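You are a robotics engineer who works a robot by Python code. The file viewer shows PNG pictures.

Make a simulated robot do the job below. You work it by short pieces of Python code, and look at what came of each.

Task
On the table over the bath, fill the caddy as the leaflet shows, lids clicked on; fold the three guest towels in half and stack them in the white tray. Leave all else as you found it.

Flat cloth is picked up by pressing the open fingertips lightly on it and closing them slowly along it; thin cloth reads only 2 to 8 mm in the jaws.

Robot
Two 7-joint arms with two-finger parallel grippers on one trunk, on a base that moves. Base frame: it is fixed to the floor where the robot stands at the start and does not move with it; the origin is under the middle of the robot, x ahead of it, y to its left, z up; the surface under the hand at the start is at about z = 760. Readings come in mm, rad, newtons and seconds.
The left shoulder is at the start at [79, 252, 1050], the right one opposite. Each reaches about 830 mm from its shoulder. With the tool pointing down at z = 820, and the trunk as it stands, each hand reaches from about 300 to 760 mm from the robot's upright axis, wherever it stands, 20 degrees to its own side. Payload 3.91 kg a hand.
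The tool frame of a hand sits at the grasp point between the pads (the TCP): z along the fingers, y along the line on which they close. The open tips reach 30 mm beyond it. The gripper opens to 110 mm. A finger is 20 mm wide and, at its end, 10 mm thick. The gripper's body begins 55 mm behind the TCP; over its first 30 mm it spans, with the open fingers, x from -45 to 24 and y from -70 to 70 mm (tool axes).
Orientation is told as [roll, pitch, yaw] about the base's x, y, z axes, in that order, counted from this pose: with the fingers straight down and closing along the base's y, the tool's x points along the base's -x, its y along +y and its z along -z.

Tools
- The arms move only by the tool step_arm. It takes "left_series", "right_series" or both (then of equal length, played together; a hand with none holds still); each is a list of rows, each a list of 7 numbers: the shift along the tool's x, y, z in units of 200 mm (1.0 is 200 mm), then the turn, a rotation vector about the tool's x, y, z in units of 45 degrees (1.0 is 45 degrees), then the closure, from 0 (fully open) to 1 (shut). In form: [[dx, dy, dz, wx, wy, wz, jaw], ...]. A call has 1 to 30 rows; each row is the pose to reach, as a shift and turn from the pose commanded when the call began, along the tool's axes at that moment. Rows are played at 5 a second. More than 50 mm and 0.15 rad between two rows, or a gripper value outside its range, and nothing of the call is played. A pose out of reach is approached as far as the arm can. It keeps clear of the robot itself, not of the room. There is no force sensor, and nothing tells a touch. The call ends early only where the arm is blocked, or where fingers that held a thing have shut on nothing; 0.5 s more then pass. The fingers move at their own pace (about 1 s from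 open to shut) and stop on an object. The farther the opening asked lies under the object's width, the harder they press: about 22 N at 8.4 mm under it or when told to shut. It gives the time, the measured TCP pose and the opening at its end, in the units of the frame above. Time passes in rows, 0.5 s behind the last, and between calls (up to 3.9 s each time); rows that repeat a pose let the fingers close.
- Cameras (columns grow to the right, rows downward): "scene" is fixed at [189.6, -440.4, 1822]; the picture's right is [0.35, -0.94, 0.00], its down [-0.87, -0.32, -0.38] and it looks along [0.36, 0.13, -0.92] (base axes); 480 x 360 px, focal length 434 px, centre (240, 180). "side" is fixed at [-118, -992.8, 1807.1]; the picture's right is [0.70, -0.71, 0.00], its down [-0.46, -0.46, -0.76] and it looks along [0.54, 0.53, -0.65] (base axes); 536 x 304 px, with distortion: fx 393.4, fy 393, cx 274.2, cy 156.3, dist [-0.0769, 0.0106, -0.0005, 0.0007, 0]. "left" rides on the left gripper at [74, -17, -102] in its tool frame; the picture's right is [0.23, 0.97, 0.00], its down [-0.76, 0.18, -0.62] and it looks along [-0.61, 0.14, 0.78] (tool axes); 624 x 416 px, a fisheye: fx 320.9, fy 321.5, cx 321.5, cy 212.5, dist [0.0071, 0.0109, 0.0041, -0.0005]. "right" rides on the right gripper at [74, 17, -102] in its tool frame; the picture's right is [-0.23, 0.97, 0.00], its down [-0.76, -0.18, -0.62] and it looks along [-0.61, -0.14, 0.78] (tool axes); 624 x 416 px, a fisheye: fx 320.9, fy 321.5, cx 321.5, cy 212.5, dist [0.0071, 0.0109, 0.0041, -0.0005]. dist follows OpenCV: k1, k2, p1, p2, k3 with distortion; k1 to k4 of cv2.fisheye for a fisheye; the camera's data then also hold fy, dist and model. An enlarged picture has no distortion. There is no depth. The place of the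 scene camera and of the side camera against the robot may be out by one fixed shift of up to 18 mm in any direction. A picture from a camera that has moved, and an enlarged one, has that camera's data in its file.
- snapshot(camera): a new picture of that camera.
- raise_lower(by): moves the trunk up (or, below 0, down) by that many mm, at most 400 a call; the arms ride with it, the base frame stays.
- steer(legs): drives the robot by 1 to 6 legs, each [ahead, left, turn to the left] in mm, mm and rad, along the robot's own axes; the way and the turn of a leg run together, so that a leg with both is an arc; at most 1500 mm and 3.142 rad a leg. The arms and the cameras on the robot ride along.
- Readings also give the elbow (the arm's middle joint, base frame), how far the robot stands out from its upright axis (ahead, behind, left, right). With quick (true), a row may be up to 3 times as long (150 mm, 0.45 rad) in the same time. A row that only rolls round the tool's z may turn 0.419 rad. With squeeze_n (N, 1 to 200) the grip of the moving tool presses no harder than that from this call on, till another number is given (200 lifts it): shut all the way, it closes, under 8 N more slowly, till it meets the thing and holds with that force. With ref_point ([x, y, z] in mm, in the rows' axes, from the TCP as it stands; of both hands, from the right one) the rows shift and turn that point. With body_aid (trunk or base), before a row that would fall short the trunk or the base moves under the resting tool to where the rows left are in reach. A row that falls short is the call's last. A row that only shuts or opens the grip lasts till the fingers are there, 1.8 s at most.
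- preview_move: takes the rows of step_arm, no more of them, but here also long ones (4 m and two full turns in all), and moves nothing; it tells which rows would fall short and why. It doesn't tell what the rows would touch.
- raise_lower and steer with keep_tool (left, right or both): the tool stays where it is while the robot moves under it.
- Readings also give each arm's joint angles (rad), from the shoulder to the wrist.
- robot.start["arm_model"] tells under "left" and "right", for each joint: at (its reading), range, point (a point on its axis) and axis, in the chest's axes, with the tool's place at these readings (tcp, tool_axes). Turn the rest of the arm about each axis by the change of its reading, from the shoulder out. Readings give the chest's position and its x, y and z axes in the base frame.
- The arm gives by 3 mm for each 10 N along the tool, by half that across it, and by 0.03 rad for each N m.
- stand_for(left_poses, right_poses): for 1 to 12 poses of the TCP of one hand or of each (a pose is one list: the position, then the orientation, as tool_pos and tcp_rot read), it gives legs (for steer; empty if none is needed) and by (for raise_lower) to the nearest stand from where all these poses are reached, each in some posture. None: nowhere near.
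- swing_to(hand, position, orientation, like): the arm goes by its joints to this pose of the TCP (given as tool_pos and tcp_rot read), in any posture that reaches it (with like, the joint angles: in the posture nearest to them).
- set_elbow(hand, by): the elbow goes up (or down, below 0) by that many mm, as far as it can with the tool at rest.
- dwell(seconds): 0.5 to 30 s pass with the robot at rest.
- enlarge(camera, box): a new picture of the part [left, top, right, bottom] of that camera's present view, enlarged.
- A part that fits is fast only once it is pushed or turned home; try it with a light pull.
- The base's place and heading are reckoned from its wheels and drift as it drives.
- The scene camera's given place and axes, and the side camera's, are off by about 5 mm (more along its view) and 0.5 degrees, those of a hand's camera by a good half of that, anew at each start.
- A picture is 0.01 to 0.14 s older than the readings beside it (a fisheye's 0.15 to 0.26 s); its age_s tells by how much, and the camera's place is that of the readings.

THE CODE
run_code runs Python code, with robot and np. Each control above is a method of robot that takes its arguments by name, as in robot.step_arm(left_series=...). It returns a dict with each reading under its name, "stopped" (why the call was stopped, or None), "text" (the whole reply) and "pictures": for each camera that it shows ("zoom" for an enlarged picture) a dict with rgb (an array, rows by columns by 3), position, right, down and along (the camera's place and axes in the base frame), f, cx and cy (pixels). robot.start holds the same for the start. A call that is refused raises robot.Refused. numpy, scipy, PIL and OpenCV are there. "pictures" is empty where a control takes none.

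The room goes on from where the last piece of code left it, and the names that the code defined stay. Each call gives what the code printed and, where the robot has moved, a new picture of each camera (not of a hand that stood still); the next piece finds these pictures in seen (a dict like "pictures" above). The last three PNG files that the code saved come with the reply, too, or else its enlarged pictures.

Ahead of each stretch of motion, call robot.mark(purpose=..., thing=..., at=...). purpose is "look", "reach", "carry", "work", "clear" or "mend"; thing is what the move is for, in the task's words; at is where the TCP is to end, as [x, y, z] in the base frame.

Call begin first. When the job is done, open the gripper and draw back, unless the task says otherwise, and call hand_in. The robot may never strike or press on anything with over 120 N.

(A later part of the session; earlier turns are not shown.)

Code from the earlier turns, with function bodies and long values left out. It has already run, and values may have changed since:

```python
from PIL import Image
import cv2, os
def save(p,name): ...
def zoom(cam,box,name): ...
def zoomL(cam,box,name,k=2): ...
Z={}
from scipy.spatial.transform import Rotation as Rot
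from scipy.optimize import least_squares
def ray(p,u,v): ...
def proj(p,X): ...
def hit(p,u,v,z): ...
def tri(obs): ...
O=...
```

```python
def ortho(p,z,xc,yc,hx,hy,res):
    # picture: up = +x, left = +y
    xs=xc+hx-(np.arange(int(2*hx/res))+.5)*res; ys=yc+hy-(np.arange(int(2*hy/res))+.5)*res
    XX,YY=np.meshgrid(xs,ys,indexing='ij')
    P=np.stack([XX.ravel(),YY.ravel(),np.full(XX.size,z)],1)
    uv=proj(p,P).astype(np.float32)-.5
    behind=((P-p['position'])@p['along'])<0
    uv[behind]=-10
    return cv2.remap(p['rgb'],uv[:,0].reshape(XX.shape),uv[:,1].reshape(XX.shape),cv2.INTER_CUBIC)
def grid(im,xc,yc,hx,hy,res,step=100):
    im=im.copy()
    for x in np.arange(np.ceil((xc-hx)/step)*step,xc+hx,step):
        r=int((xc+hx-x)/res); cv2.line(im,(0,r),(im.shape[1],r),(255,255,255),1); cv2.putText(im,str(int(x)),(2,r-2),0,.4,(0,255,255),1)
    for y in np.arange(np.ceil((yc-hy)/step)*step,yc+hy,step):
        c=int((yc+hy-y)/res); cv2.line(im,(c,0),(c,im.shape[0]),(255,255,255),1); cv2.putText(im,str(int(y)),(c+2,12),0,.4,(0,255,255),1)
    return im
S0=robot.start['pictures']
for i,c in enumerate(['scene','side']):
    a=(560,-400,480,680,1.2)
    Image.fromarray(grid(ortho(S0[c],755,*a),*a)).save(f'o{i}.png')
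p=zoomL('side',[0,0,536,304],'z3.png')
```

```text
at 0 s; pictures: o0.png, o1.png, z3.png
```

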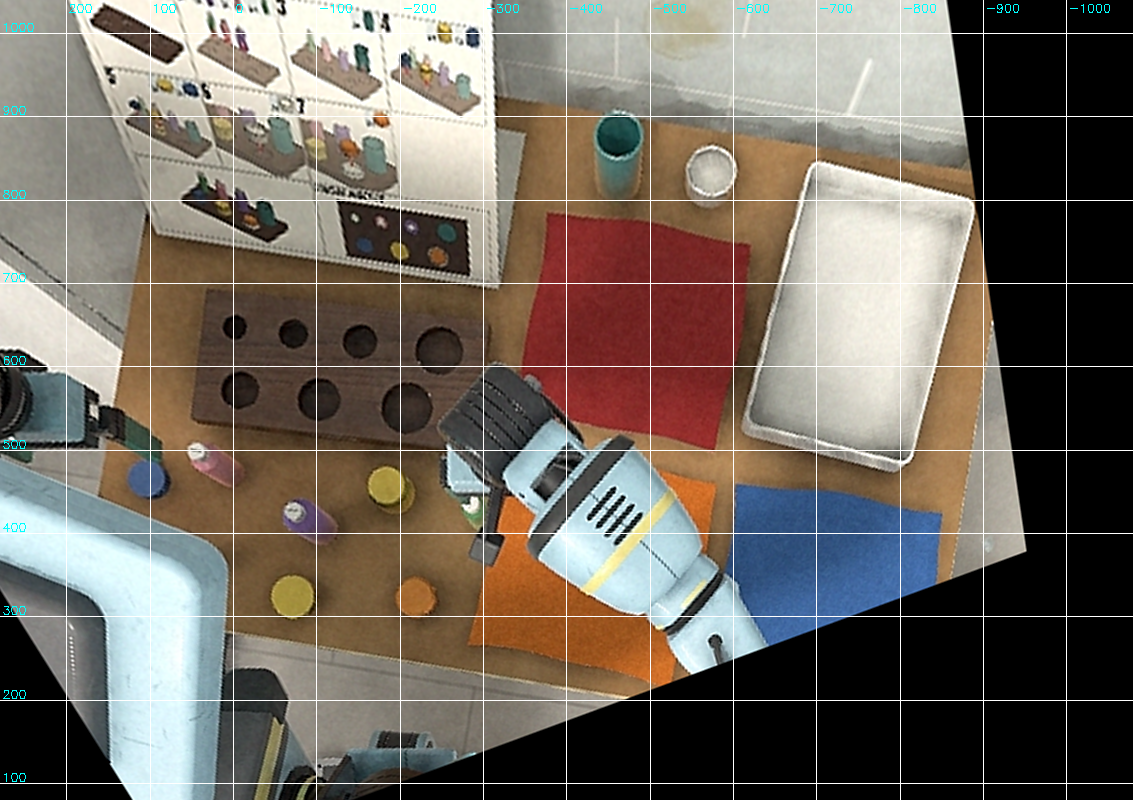

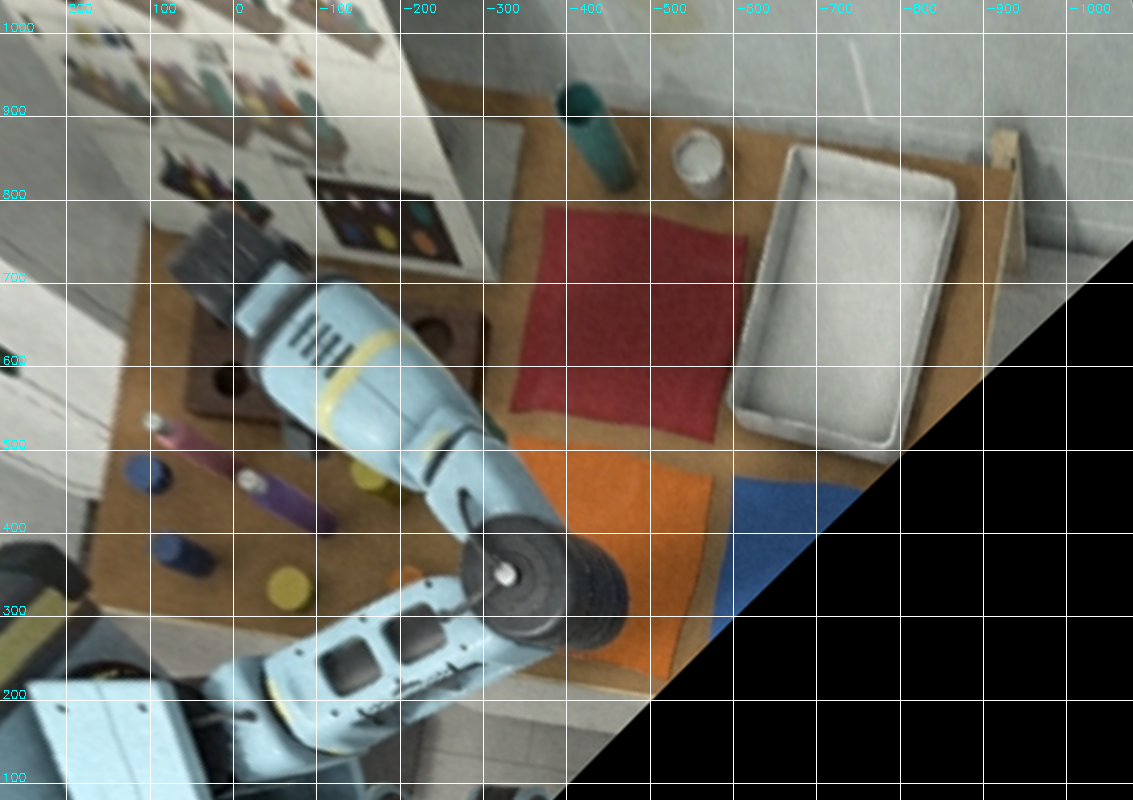

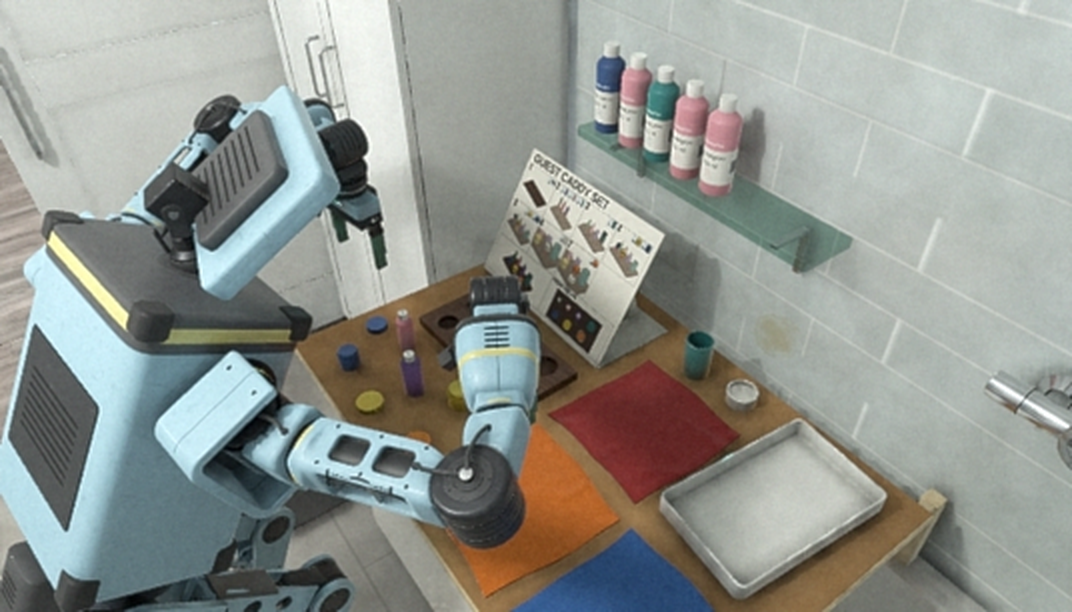

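```python
from scipy.ndimage import map_coordinates, gaussian_filter
def zoomat(cam,X,rad,base=None):
    p=base if base is not None else CUR[cam]
    X=np.array(X,float)
    pts=np.array([X+rad*np.array([np.cos(a),np.sin(a),0]) for a in np.linspace(0,6.28,12)])
    uv=proj(p,pts); H,W=p['rgb'].shape[:2]
    lo=uv.min(0); hi=uv.max(0); c=(lo+hi)/2; h=np.maximum((hi-lo)/2,[W/13,H/13])
    lo=np.maximum(c-h,0); hi=np.minimum(c+h,[W,H])
    if (hi-lo).min()<16: return None
    return robot.enlarge(camera=cam,box=[int(lo[0]),int(lo[1]),int(hi[0]),int(hi[1])])['pictures']['zoom']
CUR=dict(S0)
def fitcirc(p,c,r,w=3.0,arc=None,iters=(1,.5,.3),fixr=False,show=True):
    # horizontal circle at height c[2]; edge search along radii
    c=np.array(c,float); img=gaussian_filter(p['rgb'].astype(float),(1.0,1.0,0))
    ang=np.linspace(0,2*np.pi,120,endpoint=False)
    if arc is not None:
        ang=np.array([a for a in ang if any(((np.degrees(a)-a0)%360)<=((a1-a0)%360) for a0,a1 in arc)])
    H,W=img.shape[:2]
    for s in iters:
        ts=np.arange(-w*s-.3,w*s+.31,.05); E=[]
        for a in ang:
            d=np.array([np.cos(a),np.sin(a),0]); uv=proj(p,c+np.outer(r+ts,d))-.5
            if uv.min()<1 or uv[:,0].max()>W-2 or uv[:,1].max()>H-2: continue
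            v=np.stack([map_coordinates(img[:,:,k],[uv[:,1],uv[:,0]],order=1) for k in range(3)],1)
            g=np.linalg.norm(v[8:]-v[:-8],axis=1); i=g.argmax()
            E.append([*(c+(r+ts[i+4])*d)[:2],g[i]])
        E=np.array(E)
        if len(E)<10: return None
        f=lambda q:(np.hypot(E[:,0]-q[0],E[:,1]-q[1])-(r if fixr else q[2]))
        # ransac
        best=None; rng=np.random.default_rng(0)
        for _ in range(300):
            T=E[rng.choice(len(E),3,replace=False),:2]
            try: s3=np.linalg.solve(np.c_[2*T,np.ones(3)],(T**2).sum(1))
            except: continue
            q=np.array([s3[0],s3[1],np.sqrt(max(s3[2]+s3[0]**2+s3[1]**2,0))])
            if abs(q[2]-r)>w: continue
            sc=np.exp(-(f(q)/.35)**2).sum()
            if best is None or sc>best[0]: best=(sc,q)
        q0=best[1] if best else [c[0],c[1],r]
        o=least_squares(f,q0,loss='cauchy',f_scale=.2)
        c[:2]=o.x[:2]; r=r if fixr else o.x[2]; inl=(np.abs(o.fun)<.4).mean()
    return dict(c=c,r=r,inl=inl,p=p,E=E)
def tile(F,label='',n=240):
    h=F['r']*1.5; res=2*h/n
    im=np.ascontiguousarray(cv2.resize(ortho(F['p'],F['c'][2],F['c'][0],F['c'][1],h,h,res),(n,n)))
    im=np.clip(im.astype(float)*max(1,110/im.mean()),0,255).astype(np.uint8)
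    for a in np.linspace(0,6.283,36,endpoint=False):
        cv2.circle(im,(int(n/2+F['r']/res*np.cos(a)),int(n/2+F['r']/res*np.sin(a))),1,(0,255,0),-1)
    cv2.putText(im,label,(3,14),0,.45,(255,255,0),1)
    return im
def sheet(ts,name,cols=5):
    n=ts[0].shape[0]; ts=list(ts)
    while len(ts)%cols: ts.append(np.zeros_like(ts[0]))
    Image.fromarray(np.vstack([np.hstack(ts[i:i+cols]) for i in range(0,len(ts),cols)])).save(name)
# seeds: (zoom key,u,v) in doubled pixels, z, r
seeds={
'B1':(778,15,[('c',250,157),('i',845,1107),('L',263.5,204)]),
'B2':(778,17.5,[('c',390,222),('i',664,1120),('L',217,189.5)]),
'B3':(778,20,[('c',554,297)]),
'B4':(778,28,[('c',754,391)]),
'F1':(778,22,[('c',188,308),('i',924,950),('d',744,151),('L',267,157)]),
'F2':(778,25,[('c',382,402),('i',643,974)]),
'F3':(778,30,[('c',607,504),('h',903,1137)]),
'pink':(838,9,O['pink']),'purple':(843,9,O['purple']),'green':(843,9,O['green']),
'yjar':(792,19,O['yjar']),'bjar':(790,16.5,O['bjar']),'blid':(765,21,O['blid']),'ylid':(765,24,O['ylid']),
'soap':(770,19,O['soap']),'cup':(844,27,O['cup']),'dish':(790,29,O['dish'])}
cam_of=dict(a='scene',b='scene',c='scene',e='scene',d='side',f='side',g='left',h='left',i='right',L='left')
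FITS=[];ts=[]
for k,(z,r,obs) in seeds.items():
    for c,u,v in obs:
        X=hit(S0['left'],u,v,z) if c=='L' else hit(Z[c],u/2,v/2,z)
        p=zoomat(cam_of[c],X,r*1.5)
        if p is None or proj(S0[cam_of[c]],X)[0,1]<5: p=Z[c]
        F=fitcirc(p,X,r,w=2.0)
        if F is None: print(k,c,'fail'); continue
        F['name']=k;F['cam']=cam_of[c];FITS.append(F); ts.append(tile(F,f"{len(FITS)-1} {k} {cam_of[c]}",200))
        print(len(FITS)-1,k,cam_of[c],F['c'],round(F['r'],2),round(F['inl'],2))
sheet(ts[:24],'s1.png',6); sheet(ts[24:],'s2.png',6)
```

```text
0 B1 scene [637.6 -11.6 778. ] 14.4 1.0
1 B1 right [647.2  -6.7 778. ] 14.34 0.98
2 B1 left [644.4   4.7 778. ] 14.63 0.95
3 B2 scene [629.6 -80.  778. ] 17.37 1.0
4 B2 right [640.  -74.9 778. ] 17.39 0.96
5 B2 left [635.3 -65.2 778. ] 17.58 0.99
6 B3 scene [ 620.6 -158.3  778. ] 20.32 0.98
7 B4 scene [ 609.7 -251.4  778. ] 28.18 0.95
8 F1 scene [563.5 -17.4 778. ] 22.24 0.94
9 F1 right [572.6 -12.8 778. ] 22.21 0.96
10 F1 side [568.3 -19.6 778. ] 22.22 0.91
11 F1 left [568.8  -1.2 778. ] 22.68 0.97
12 F2 scene [ 552.7 -110.3  778. ] 25.22 0.92
13 F2 right [ 562.4 -105.7  778. ] 25.25 1.0
14 F3 scene [ 542.6 -213.4  778. ] 30.18 0.99
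15 F3 left [ 545.5 -200.9  778. ] 30.44 0.93
16 pink scene [474.6   6.6 838. ] 9.29 0.94
17 pink left [480.   16.2 838. ] 9.95 0.86
18 pink side [482.7  10.9 838. ] 9.19 0.88
19 purple scene [ 407.5 -102.2  843. ] 9.3 0.92
20 purple side [416. -98. 843.] 9.24 0.78
21 purple left [408.2 -99.4 843. ] 10.01 0.95
22 green right [ 426.  -294.3  843. ] 9.52 0.95
23 green left [ 417.  -290.9  843. ] 9.55 0.94
24 yjar scene [ 448. -193.  792.] 21.33 0.77
25 yjar right [ 458.8 -186.6  792. ] 20.95 0.92
26 yjar left [ 448.6 -186.3  792. ] 20.82 0.65
27 bjar left [360.   61.4 790. ] 19.03 0.72
28 bjar side [367.   46.6 790. ] 18.02 0.7
29 blid scene [463.2  99.5 765. ] 21.94 0.88
30 blid left [467.4 117.6 765. ] 22.83 0.92
31 blid side [469.1  98.9 765. ] 21.98 0.82
32 ylid scene [322.8 -74.4 765. ] 25.06 0.95
33 ylid side [329.6 -75.1 765. ] 24.95 0.86
34 ylid left [321.4 -62.1 765. ] 26.31 0.92
35 soap scene [ 322.5 -220.7  770. ] 19.95 0.98
36 soap right [ 329.2 -214.4  770. ] 21.29 0.75
37 soap left [ 319.2 -218.2  770. ] 20.79 0.82
38 cup scene [ 820.  -460.6  844. ] 26.99 0.8
39 cup side [ 824.9 -461.   844. ] 25.61 0.68
40 dish scene [ 813.9 -569.6  790. ] 28.99 0.99
41 dish side [ 820.1 -571.8  790. ] 29.01 0.92
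at 0 s; pictures: s1.png, s2.png
```

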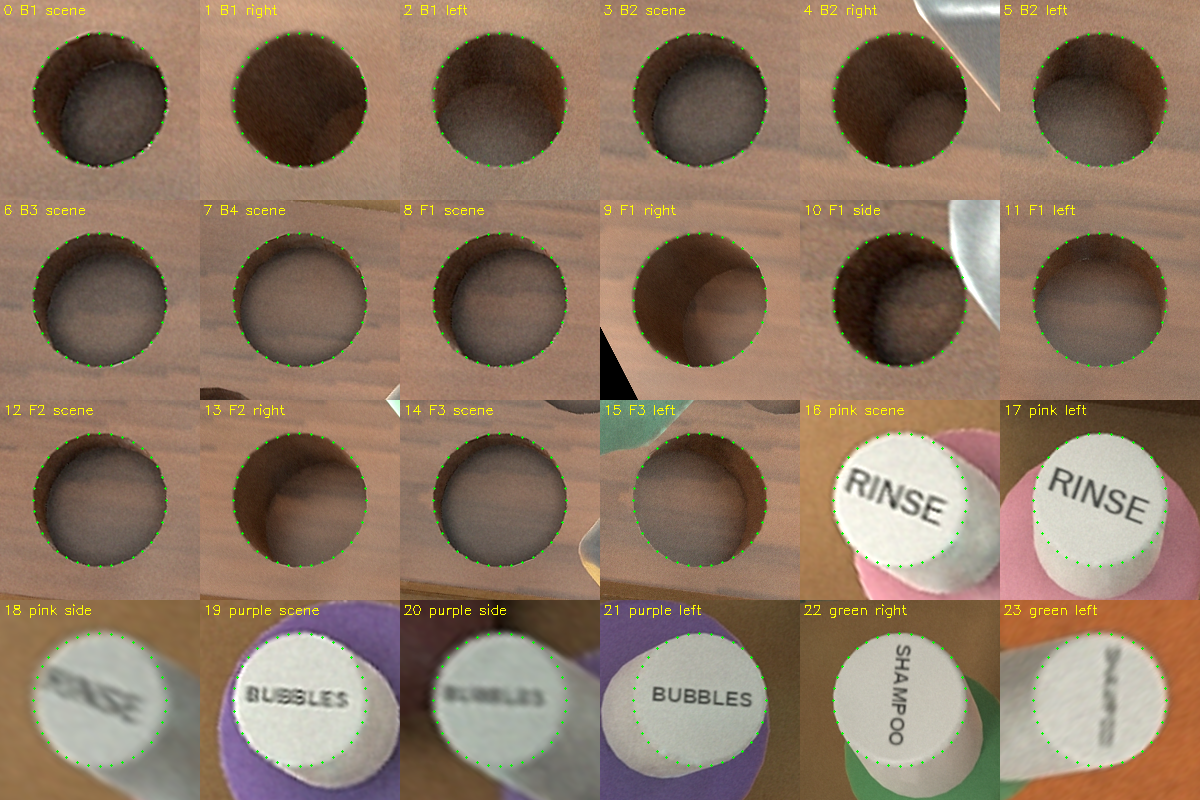

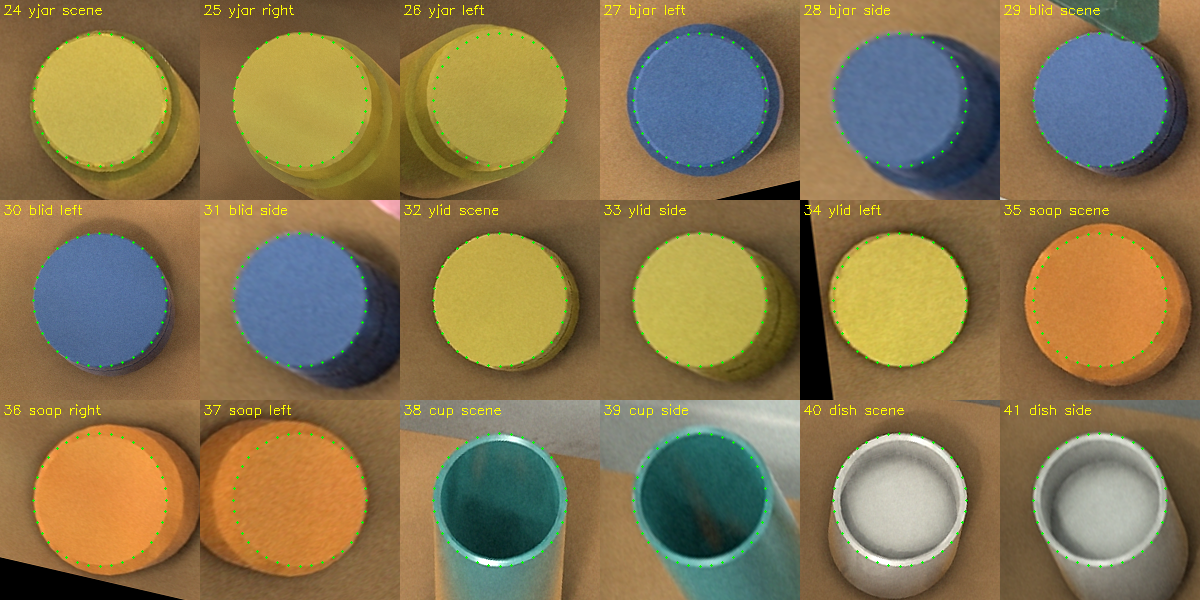

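```python
bad={17:.5,19:.5,21:.6,23:.7,24:.6,26:1.,27:.7,28:1.,36:1.,37:1.,39:1.,38:.4,35:.4,25:.5,18:.5,20:.5,34:.4}
def adj(p,t,w):
    q=dict(p); R=Rot.from_rotvec(w).as_matrix()
    q['position']=p['position']+t
    for k in('right','down','along'): q[k]=R@p[k]
    return q
names=list(seeds); cams=['scene','side','left','right']
def unpack(x):
    C={c:(x[6*i:6*i+3].copy(),x[6*i+3:6*i+6]/1000) for i,c in enumerate(cams)}
    sh=x[24:27]
    for c in('scene','side'): C[c]=(C[c][0]+sh,C[c][1])
    return C,{n:x[28+4*i:32+4*i] for i,n in enumerate(names)},x[27]
def resid(x):
    C,P,zc=unpack(x); r=[]
    for i,c in enumerate(cams):
        r+=list(x[6*i:6*i+3]/(4 if i<2 else 3.0)); r+=list(x[6*i+3:6*i+6]/(6 if i<2 else 6))
    r+=list(x[24:27]/9)
    for n in names:
        if n[0] in 'BF': r.append((P[n][2]-zc)/.05)
    for j,F in enumerate(FITS):
        t,w=C[F['cam']]; o=F['p']['position']; R=Rot.from_rotvec(w).as_matrix(); X=P[F['name']]
        ang=np.linspace(0,2*np.pi,6,endpoint=False)
        pts=F['c']+F['r']*np.c_[np.cos(ang),np.sin(ang),0*ang]
        d=(pts-o)@R.T; h=o+t+d*((X[2]-(o+t)[2])/d[:,2])[:,None]
        cc=h.mean(0); rr=np.linalg.norm(h-cc,axis=1).mean(); s=bad.get(j,.15)
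        r+=[(cc[0]-X[0])/s/1.5,(cc[1]-X[1])/s/1.5,(rr-X[3])/s/(1 if s<.2 else 2)]
    return np.array(r)
x0=np.zeros(28+4*len(names)); x0[27]=780
for i,n in enumerate(names):
    F=[f for f in FITS if f['name']==n][0]; x0[28+4*i:32+4*i]=[*F['c'],F['r']]
o=least_squares(resid,x0,loss='soft_l1')
C0,P0,zc=unpack(o.x)
print(o.cost,zc)
for c in cams: print(c,C0[c][0],np.degrees(C0[c][1]).round(2).tolist())
sd=np.sqrt(np.diag(np.linalg.inv(o.jac.T@o.jac)))
for i,n in enumerate(names): print(n,P0[n],sd[28+4*i:32+4*i])
print(o.fun[34:].reshape(-1,3).T)
```

```text
8.619492627518133 781.2772193613682
scene [-0.3  0.4  6.9] [0.38, -0.3, 0.11]
side [-2.9 -0.3  8.6] [0.32, 0.1, -0.05]
left [ 2.7 -3.1 -2.6] [-0.47, -0.32, 0.31]
right [-2.4  3.   1.5] [0.56, 0.07, -0.02]
B1 [645.9   0.3 781.3  14.5] [4.3 4.1 4.1 0.1]
B2 [637.8 -68.8 781.3  17.5] [4.2 3.9 4.1 0.2]
B3 [ 628.6 -147.9  781.3   20.5] [4.2 3.7 4.1 0.2]
B4 [ 617.5 -241.9  781.3   28.4] [4.1 3.6 4.1 0.3]
F1 [571.   -5.8 781.3  22.5] [3.9 4.1 4.1 0.2]
F2 [560.  -99.8 781.3  25.4] [3.8 3.8 4.1 0.2]
F3 [ 549.8 -203.9  781.3   30.4] [3.8 3.6 4.1 0.3]
pink [477.1  11.8 854.5   9.3] [3.5 4.  3.8 0.2]
purple [410.2 -97.1 859.5   9.3] [3.3 3.7 3.7 0.6]
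green [ 421.8 -290.1  848.8    9.3] [3.4 3.5 3.9 0.2]
yjar [ 452.7 -185.4  802.    20.7] [3.5 3.6 4.1 0.8]
bjar [364.4  54.  801.1  18.2] [3.5 4.3 4.4 1.2]
blid [468.5 109.3 773.3  22.1] [3.7 4.6 4.3 0.2]
ylid [327.7 -66.2 773.5  25.1] [3.3 3.7 4.  0.2]
soap [ 326.7 -214.3  784.7   19.9] [3.3 3.6 4.3 0.7]
cup [ 830.7 -452.6  845.2   27.1] [5.4 4.2 5.2 0.8]
dish [ 826.5 -562.6  787.7   29.4] [5.1 4.6 4.8 0.2]
[[ 0.  -0.2  0.1 -0.   0.4 -0.4  0.   0.  -0.1 -0.1 -0.1  0.2  0.1 -0.1  0.  -0.   0.1 -0.1 -0.2  0.1 -0.1 -0.  -0.   0.1  0.1  0.2 -0.7 -0.   0.  -0.1  0.1
  -0.  -0.2  0.2 -0.  -0.1  0.2  0.1  0.3 -0.8 -0.1  0.1]
 [-0.3 -0.1  0.3 -0.1  0.1  0.  -0.  -0.  -0.2  0.2  0.  -0.   0.3 -0.3  0.3 -0.3  0.  -0.1  0.   0.1 -0.  -0.1  0.  -0.   0.1 -0.1 -0.   0.  -0.   0.  -0.
  -0.  -0.1  0.   0.3 -0.   0.1 -0.  -0.1  0.4  0.1 -0.1]
 [ 0.3 -0.2 -0.1  0.3 -0.1 -0.3 -0.  -0.   0.1 -0.2  0.1 -0.1  0.3 -0.3  0.4 -0.4  0.   0.1 -0.1 -0.  -0.1  0.1 -0.   0.1  0.5 -0.3 -0.2  0.  -0.1 -0.4  0.2
   0.2  0.1 -0.1  0.6 -0.1  0.2  0.   0.2 -0.6 -0.   0. ]]
at 0 s; pictures: none, as the robot has not moved
```

```python
def cor(p,cam): return adj(p,*C0[cam])
def bill(p,c,R,z0,z1,hw=35,res=.2,label=''):
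    # vertical plane facing camera, R in front of the axis
    n=p['position'][:2]-np.array(c[:2]); n/=np.linalg.norm(n); t=np.array([-n[1],n[0]])
    D=np.linalg.norm(p['position'][:2]-np.array(c[:2]))
    ss=(np.arange(int(2*hw/res))+.5)*res-hw; zs=z1-(np.arange(int((z1-z0)/res))+.5)*res
    ZZ,SS=np.meshgrid(zs,ss,indexing='ij')
    P=np.c_[np.array(c[:2])+n*R+np.outer(SS.ravel(),t),ZZ.ravel()]
    uv=proj(p,P).astype(np.float32)-.5
    im=cv2.remap(p['rgb'],uv[:,0].reshape(ZZ.shape),uv[:,1].reshape(ZZ.shape),cv2.INTER_CUBIC)
    im=np.clip(im.astype(float)*max(1,120/im.mean()),0,255).astype(np.uint8)
    for z in range(int(np.ceil(z0/10))*10,int(z1),10):
        r=int((z1-z)/res); cv2.line(im,(int(hw/res)-8,r),(int(hw/res)+8,r),(0,255,0),1); cv2.putText(im,str(z),(int(hw/res)+10,r+4),0,.35,(0,255,0),1)
    cv2.putText(im,label,(3,14),0,.45,(255,255,0),1)
    return im
ts=[]
for n,cam,R in [('pink','side',16.3),('purple','side',19.3),('green','left',13.3),('bjar','side',21.3),('yjar','right',24.3),('blid','side',22.1),('ylid','side',25.1),('soap','right',23),('cup','side',27.1),('dish','side',29.4)]:
    c=P0[n]; p=zoomat(cam,[c[0],c[1],(c[2]+757)/2],70 if c[2]>830 else 45)
    ts.append(bill(cor(p,cam),c,R,745,875,35,.28,n+' '+cam))
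sheet(ts,'s1.png',5)
```

```text
Traceback (most recent call last):
  File "code11", line 20, in <module>
    ts.append(bill(cor(p,cam),c,R,745,875,35,.28,n+' '+cam))
                   ~~~^^^^^^^
  File "code11", line 2, in cor
    def cor(p,cam): return adj(p,*C0[cam])
                           ~~~^^^^^^^^^^^^
  File "code10", line 4, in adj
    q=dict(p); R=Rot.from_rotvec(w).as_matrix()
TypeError: 'NoneType' object is not iterable
at 0 s; pictures: 064_zoom.png, 065_zoom.png, 066_zoom.png
```

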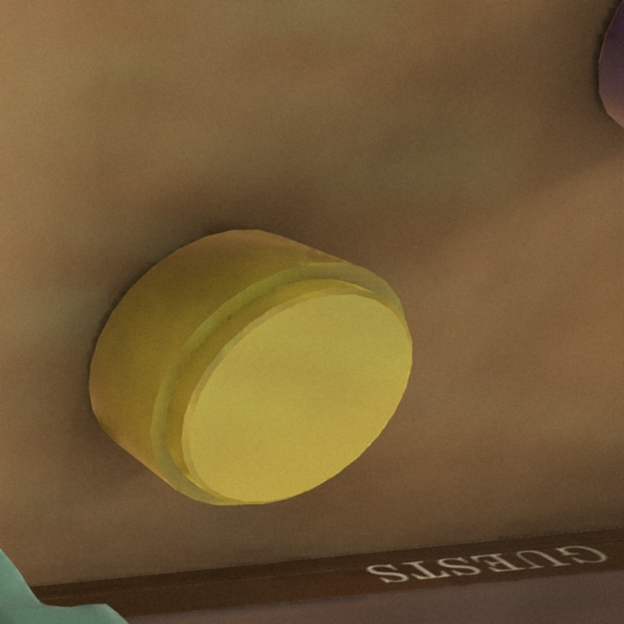

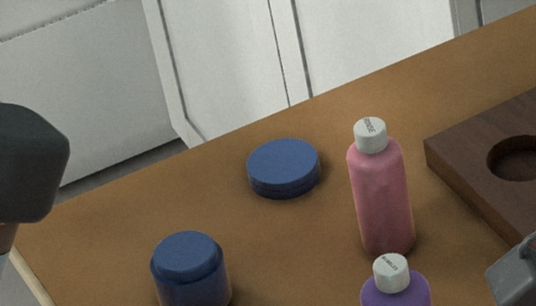

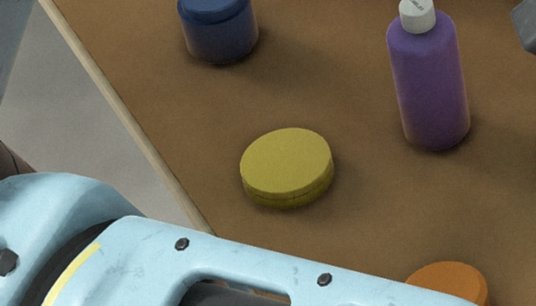

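```python
ts=[]
for n,cam,R in [('pink','side',16.3),('purple','side',19.3),('green','left',13.3),('bjar','side',21.3),('yjar','right',24.3),('blid','side',22.1),('ylid','side',25.1),('soap','left',23),('cup','side',27.1),('dish','side',29.4)]:
    c=P0[n]; p=Z['h'] if n=='soap' else zoomat(cam,[c[0],c[1],(c[2]+757)/2],70 if c[2]>830 else 45)
    ts.append(bill(cor(p,cam),c,R,745,875,35,.28,n+' '+cam))
sheet(ts,'s1.png',5)
```

```text
at 0 s; pictures: s1.png
```

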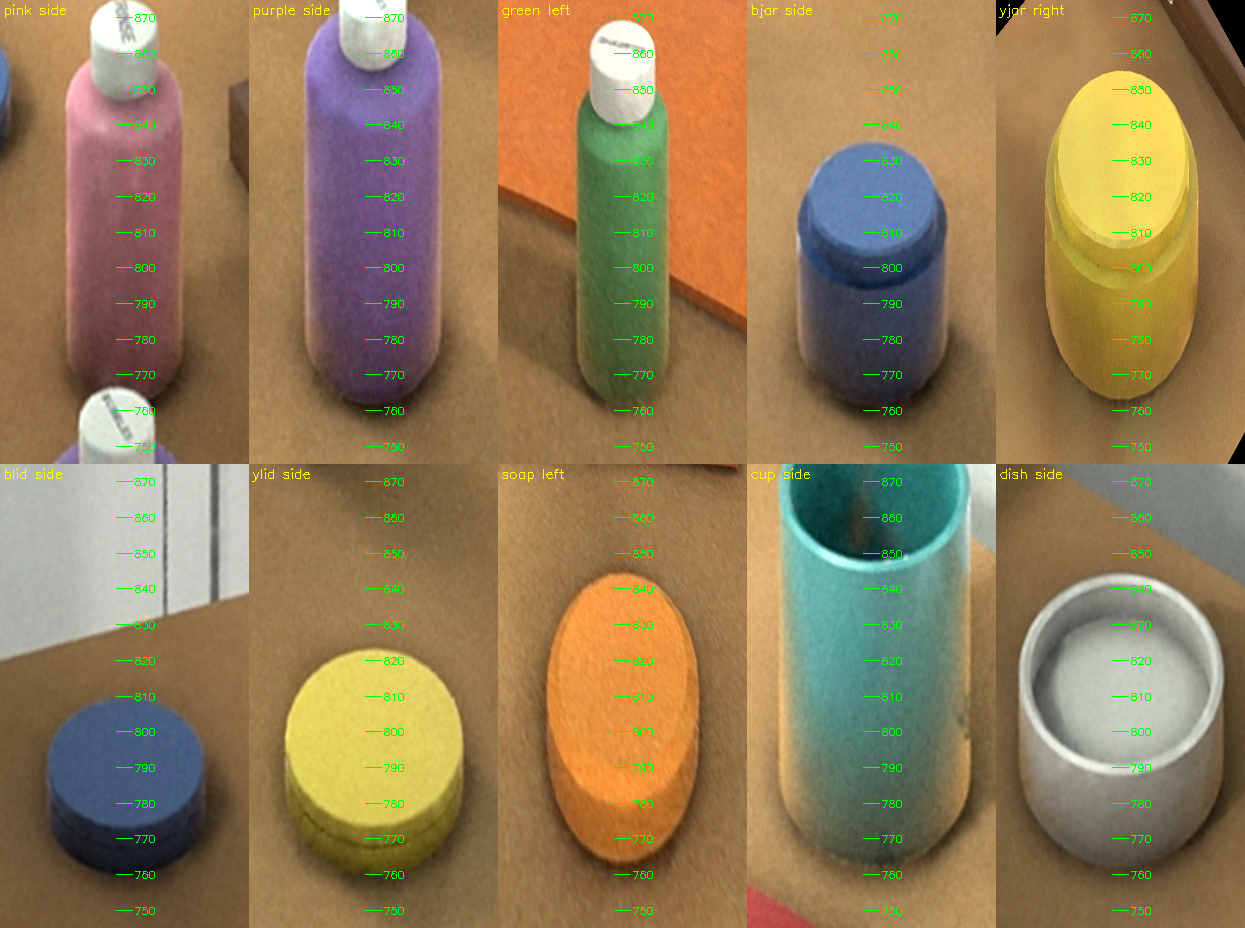

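```python
import inspect
for pitch in (0,-.35,-.6,-.8):
    for nm,pos in (('cup',[831,-453,825]),('dish',[826,-563,805])):
        r=robot.stand_for(right_poses=[pos+[0,pitch,-.2]])
        print(pitch,nm,r['text'][:300].replace('\n',' | '))
sc,sd_=cor(S0['scene'],'scene'),cor(S0['side'],'side')
Z['j']=zoomL('scene',[240,0,480,120],'z1.png')
Z['k']=zoomL('side',[230,10,450,150],'z2.png')
Z['l']=zoomL('scene',[0,240,240,360],'z3.png')
```

```text
0 cup legs: [[0.0, -300.0, 0.0], [0.0, 0.0, 1.047]] | by: 0.0
0 dish legs: None | by: None
-0.35 cup legs: [[0.0, -300.0, 0.0], [0.0, 0.0, 1.047]] | by: 0.0
-0.35 dish legs: [[0.0, -300.0, 0.0], [0.0, 0.0, 0.524]] | by: -100.0
-0.6 cup legs: [[0.0, -225.0, 0.0], [0.0, 0.0, 0.524]] | by: -100.0
-0.6 dish legs: [[0.0, -300.0, 0.0], [0.0, 0.0, 0.524]] | by: -100.0
-0.8 cup legs: [[0.0, -75.0, 0.0], [0.0, 0.0, 0.524]] | by: -100.0
-0.8 dish legs: [[0.0, -225.0, 0.0], [0.0, 0.0, 0.524]] | by: -100.0
at 0 s; pictures: scene, side, z1.png, z2.png, z3.png
```

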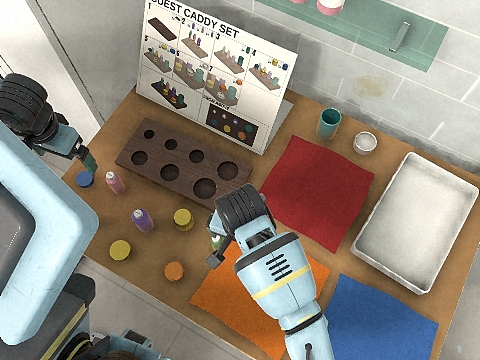

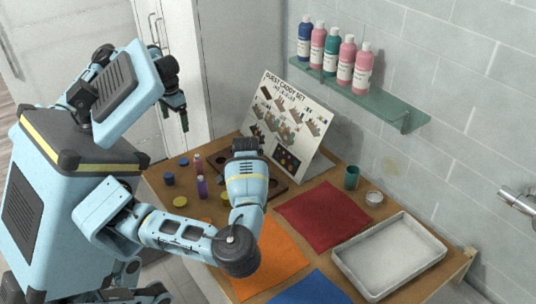

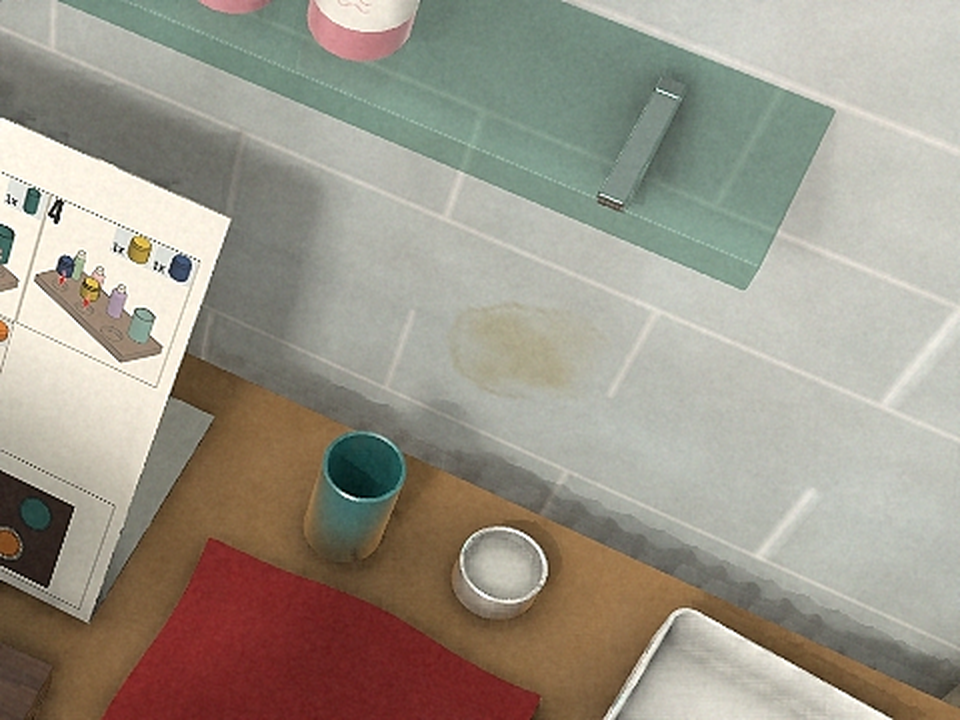

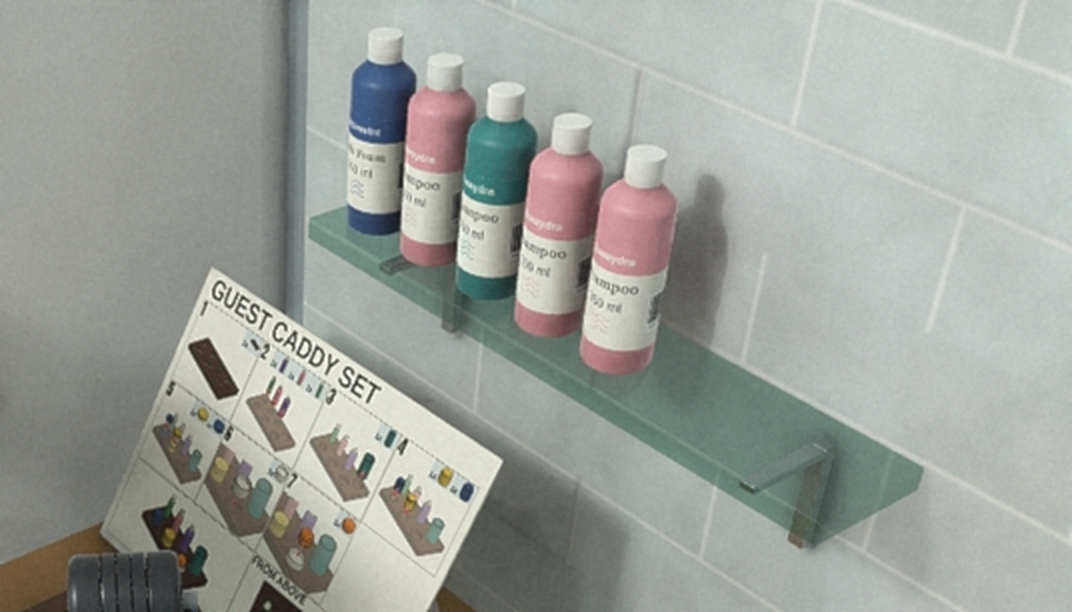

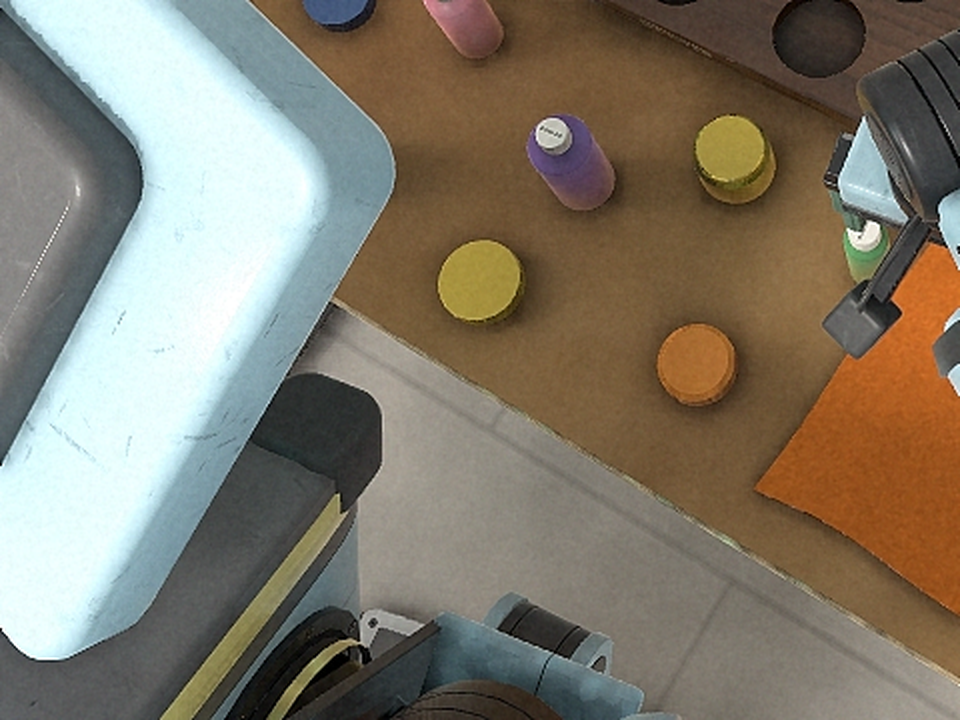

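```python
def T2(*obs): return tri([(cor(Z[k],cam_of[k]),u/2,v/2) for k,u,v in obs])
cam_of.update(j='scene',k='side',l='scene')
print('shelf wall corner',T2(('j',835,110),('k',923,467)))
print('shelf front bottom',T2(('j',745,290),('k',818,544)))
print('leaflet top right',T2(('j',231,217),('k',503,460)))
print('leaflet bottom right',hit(cor(Z['j'],'scene'),89/2,622/2,761))
for u,v in((190,355),(960,705)): print('back edge',hit(cor(Z['j'],'scene'),u/2,v/2,760))
for u,v in((335,298),(960,675)): print('front edge',hit(cor(Z['l'],'scene'),u/2,v/2,760))
for pos in ([800,-250,900],[850,-250,900],[900,-250,900],[800,-450,850]):
    print(pos,robot.stand_for(right_poses=[pos+[0,0,0]])['text'].replace('\n',' | '))
print(robot.stand_for(right_poses=[[750,-250,850,0,0,0]],left_poses=[[750,250,850,0,0,0]])['text'])
Z['m']=zoomL('side',[0,160,250,304],'z1.png')
Z['n']=zoomL('right',[0,0,624,200],'z2.png')
Z['o']=zoomL('left',[300,0,624,260],'z3.png')
```

```text
shelf wall corner (array([ 965.8, -625.9, 1099. ]), array([0.1, 0.1]))
shelf front bottom (array([ 851.9, -608.1, 1079. ]), array([1.3, 1.3]))
leaflet top right (array([ 847.1, -333.6, 1024.7]), array([0.3, 0.3]))
leaflet bottom right [ 701.6 -310.1  761. ]
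back edge [ 933.8 -307.9  760. ]
back edge [ 845.2 -877.9  760. ]
front edge [287.9  18.1 760. ]
front edge [ 217.6 -424.5  760. ]
[800, -250, 900] legs: [[0.0, -150.0, 0.0], [0.0, 0.0, 1.047]] | by: 0.0
[850, -250, 900] legs: [[0.0, -150.0, 0.0], [0.0, 0.0, 1.047]] | by: 0.0
[900, -250, 900] legs: None | by: None
[800, -450, 850] legs: [[0.0, -300.0, 0.0], [0.0, 0.0, 1.047]] | by: 0.0
legs: None
by: None
at 0 s; pictures: scene, side, z1.png, z2.png, z3.png
```

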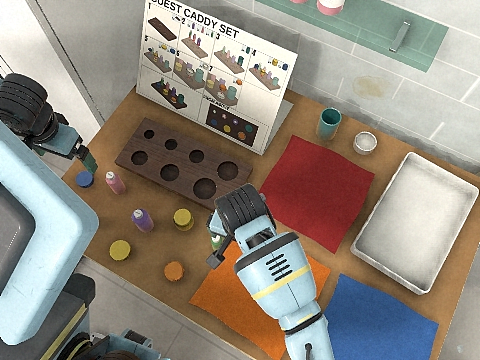

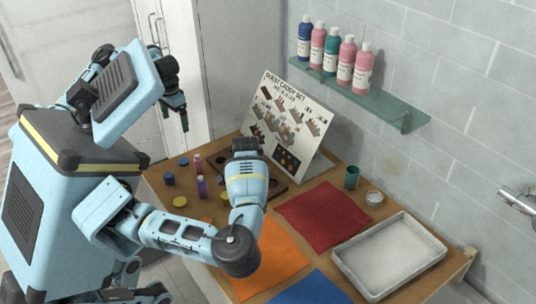

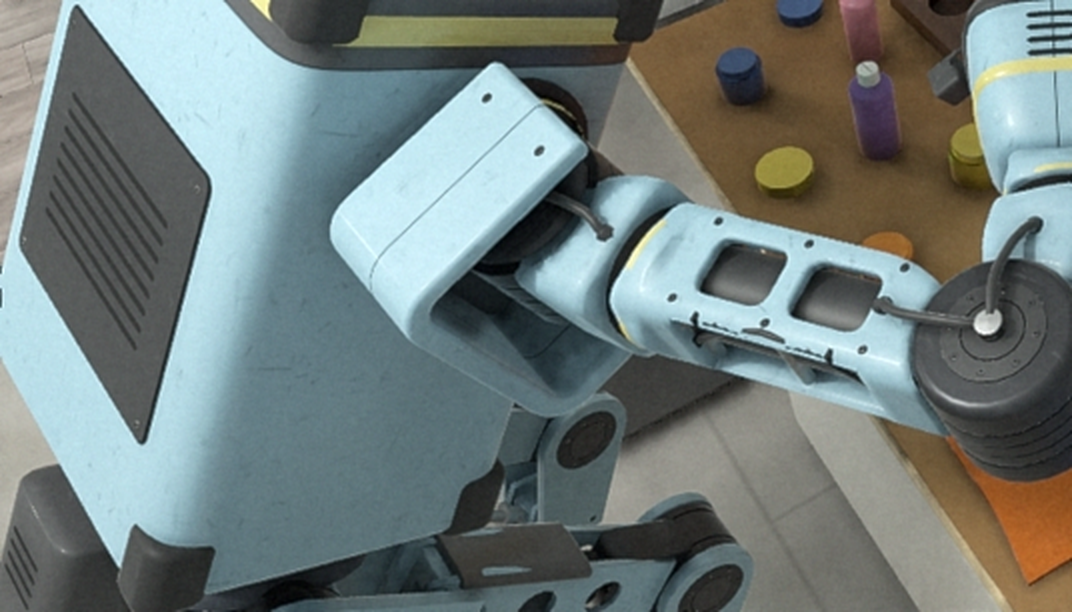

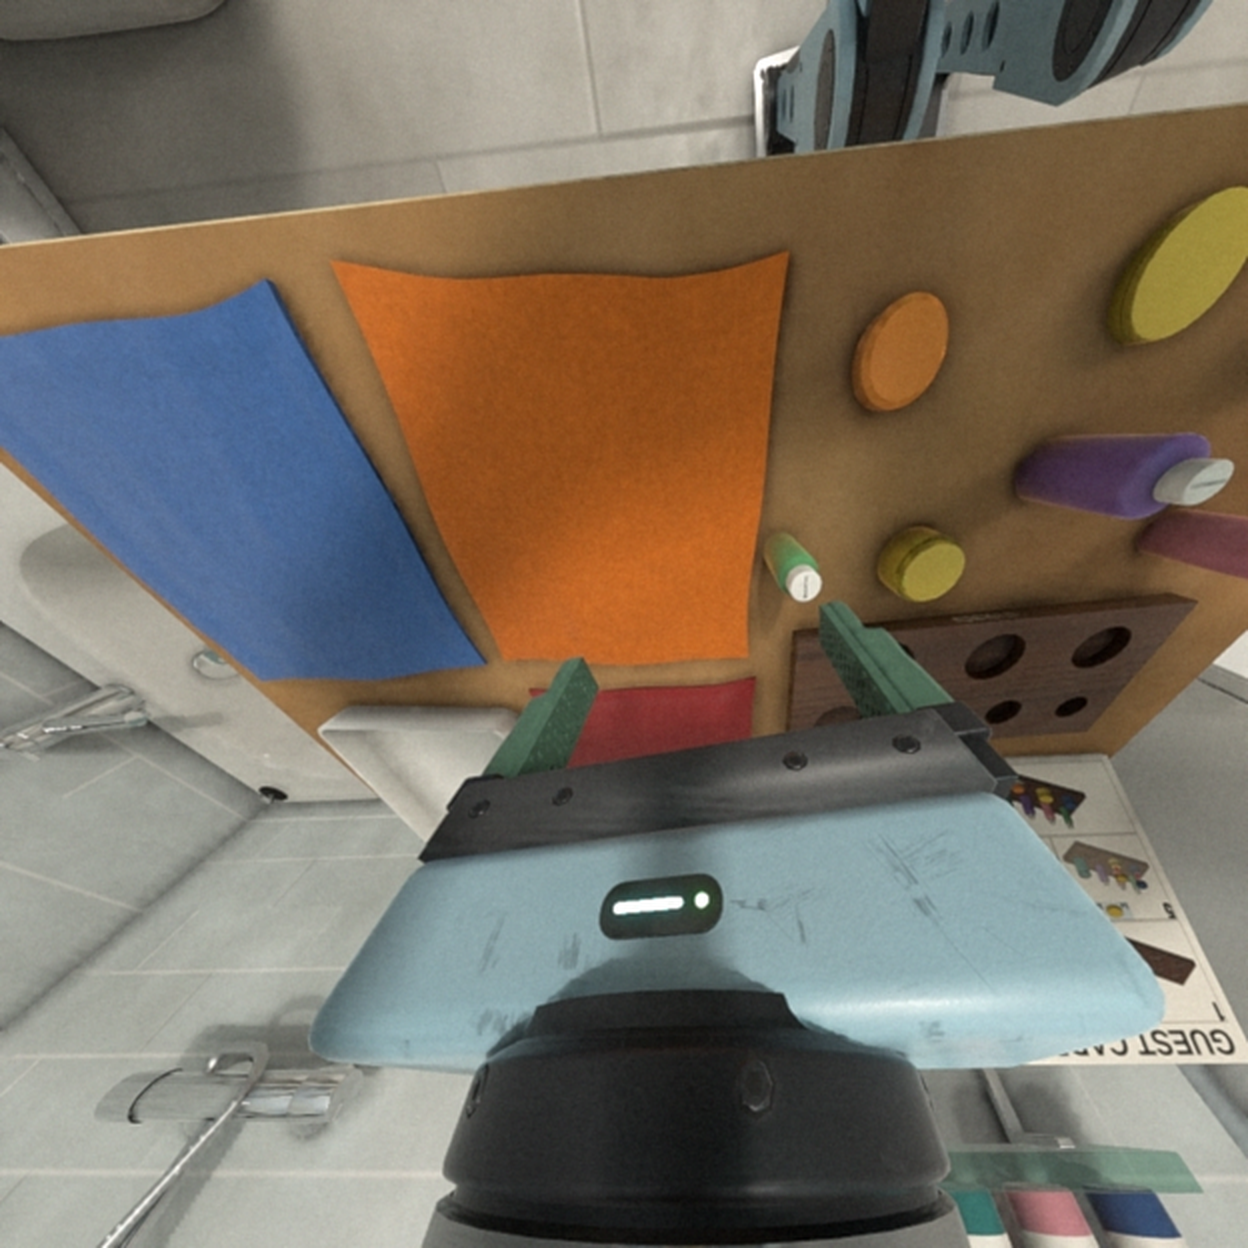

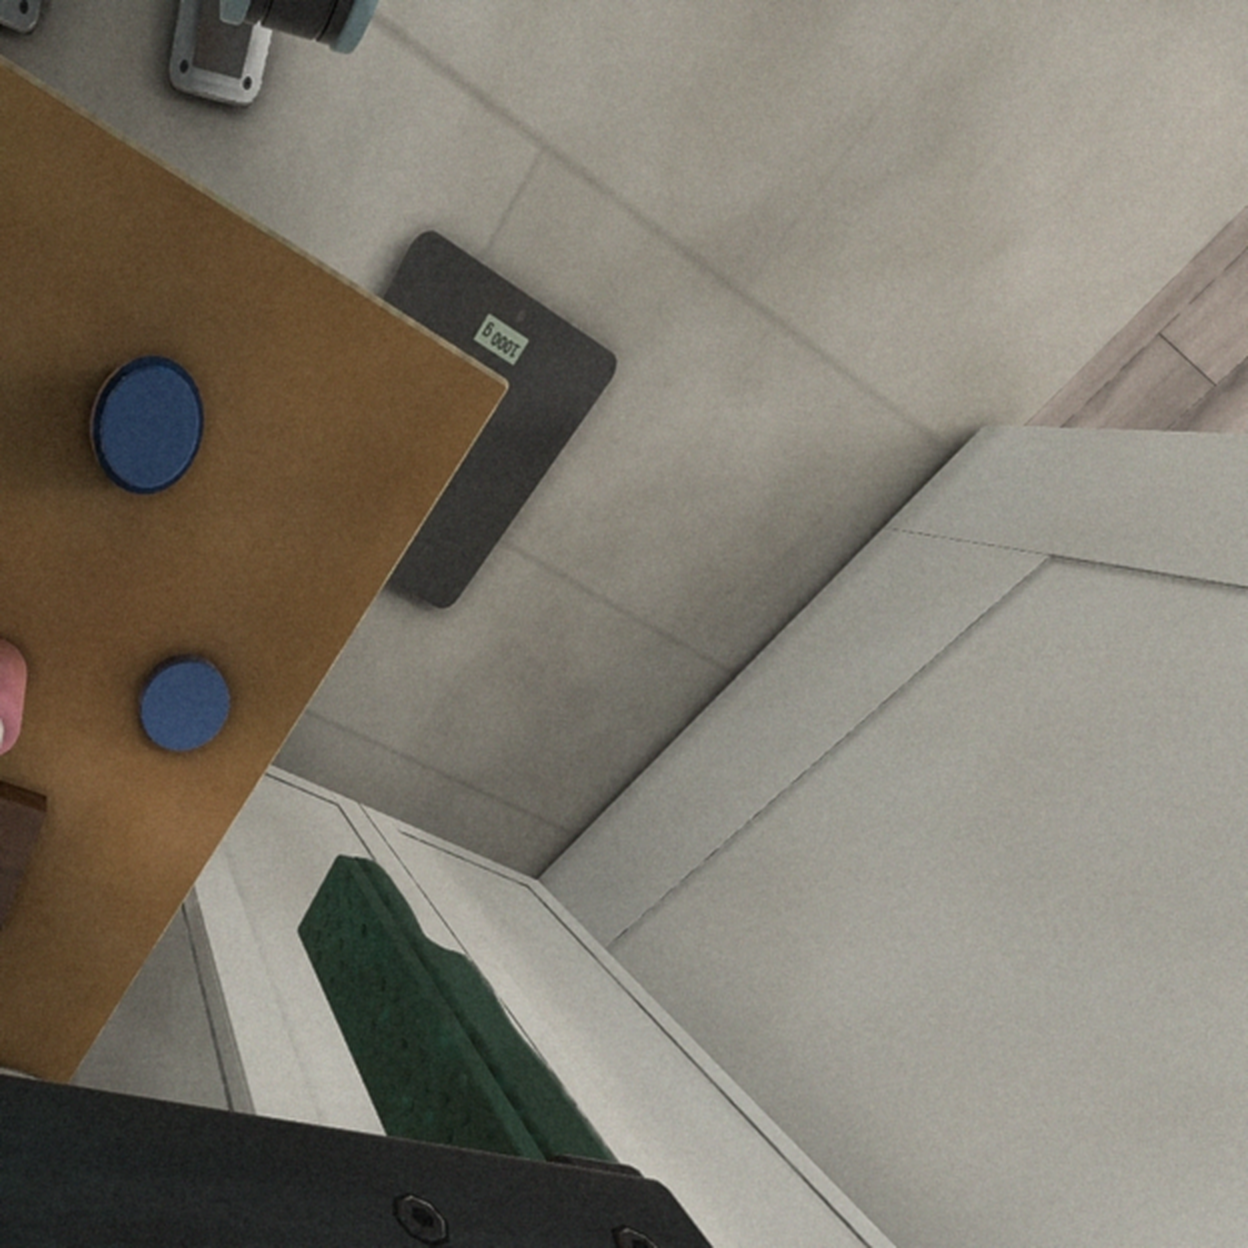

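```python
cam_of.update(m='side',n='right',o='left')
print('knee right cap',T2(('m',718,592),('l',600,665)))
print('knee',T2(('m',718,592),('n',825,90)))
U=np.array([np.cos(-.158),np.sin(-.158),0]); V=np.array([-U[1],U[0],0])
def uv_(X): return np.array([X@U,X@V,X[2]])
for z in (0,300,450,550,600):
    print(z,[uv_(hit(cor(Z['m'],'side'),u/2,v/2,z)) for u,v in((792,410),(940,610),(790,385))])
print(uv_(np.array([287.9,18.1,760])),uv_(np.array([217.6,-424.5,760])),uv_(np.array([933.8,-307.9,760])))
print('foot toe',uv_(hit(cor(Z['o'],'left'),210/2,103/2,15)))
for n in P0: print(n,uv_(P0[n][:3]))
for pitch in (0,-.35,-.6,-.8,-1.0):
    print(pitch,robot.stand_for(right_poses=[[831,-453,825,0,pitch,0],[826,-563,805,0,pitch,0],[618,-242,830,0,pitch,0.3]])['text'].replace('\n',' | '))
```

```text
knee right cap (array([ 130.2, -154.4,  409.5]), array([8.6, 8.6]))
knee (array([ 114.1, -168.4,  449.1]), array([5., 5.]))
0 [array([365.6, 308. ,   0. ]), array([382. , -56.5,   0. ]), array([381.4, 346. ,   0. ])]
300 [array([311.3,  92. , 300. ]), array([ 325. , -212.3,  300. ]), array([324.5, 123.7, 300. ])]
450 [array([284.2, -16.1, 450. ]), array([ 296.5, -290.3,  450. ]), array([296. ,  12.5, 450. ])]
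550 [array([266. , -88.1, 550. ]), array([ 277.4, -342.2,  550. ]), array([277. , -61.6, 550. ])]
600 [array([ 257. , -124.1,  600. ]), array([ 267.9, -368.2,  600. ]), array([267.5, -98.7, 600. ])]
[281.5  63.2 760. ] [ 281.7 -385.   760. ] [ 970.6 -157.1  760. ]
foot toe [ 80.5 127.8  15. ]
B1 [637.8 102.  781.3]
B2 [640.7  32.4 781.3]
B3 [644.  -47.2 781.3]
B4 [ 647.9 -141.8  781.3]
F1 [564.8  84.1 781.3]
F2 [568.7 -10.4 781.3]
F3 [ 575.1 -114.8  781.3]
pink [469.3  86.7 854.5]
purple [420.4 -31.4 859.5]
green [ 462.2 -220.2  848.8]
yjar [ 476.2 -111.9  802. ]
bjar [351.4 110.7 801.1]
blid [445.5 181.7 773.3]
ylid [334.  -13.8 773.5]
soap [ 356.3 -160.2  784.7]
cup [ 891.5 -316.2  845.2]
dish [ 904.7 -425.5  787.7]
0 legs: [[0.0, -300.0, 0.0], [0.0, 0.0, 1.047]] | by: 0.0
-0.35 legs: [[0.0, -300.0, 0.0], [0.0, 0.0, 1.047]] | by: -100.0
-0.6 legs: [[0.0, -300.0, 0.0], [0.0, 0.0, 0.524]] | by: -100.0
-0.8 legs: [[0.0, -225.0, 0.0], [0.0, 0.0, 0.524]] | by: -100.0
-1.0 legs: [[0.0, -150.0, 0.0], [0.0, 0.0, 0.262]] | by: -200.0
at 0 s; pictures: scene, side
```

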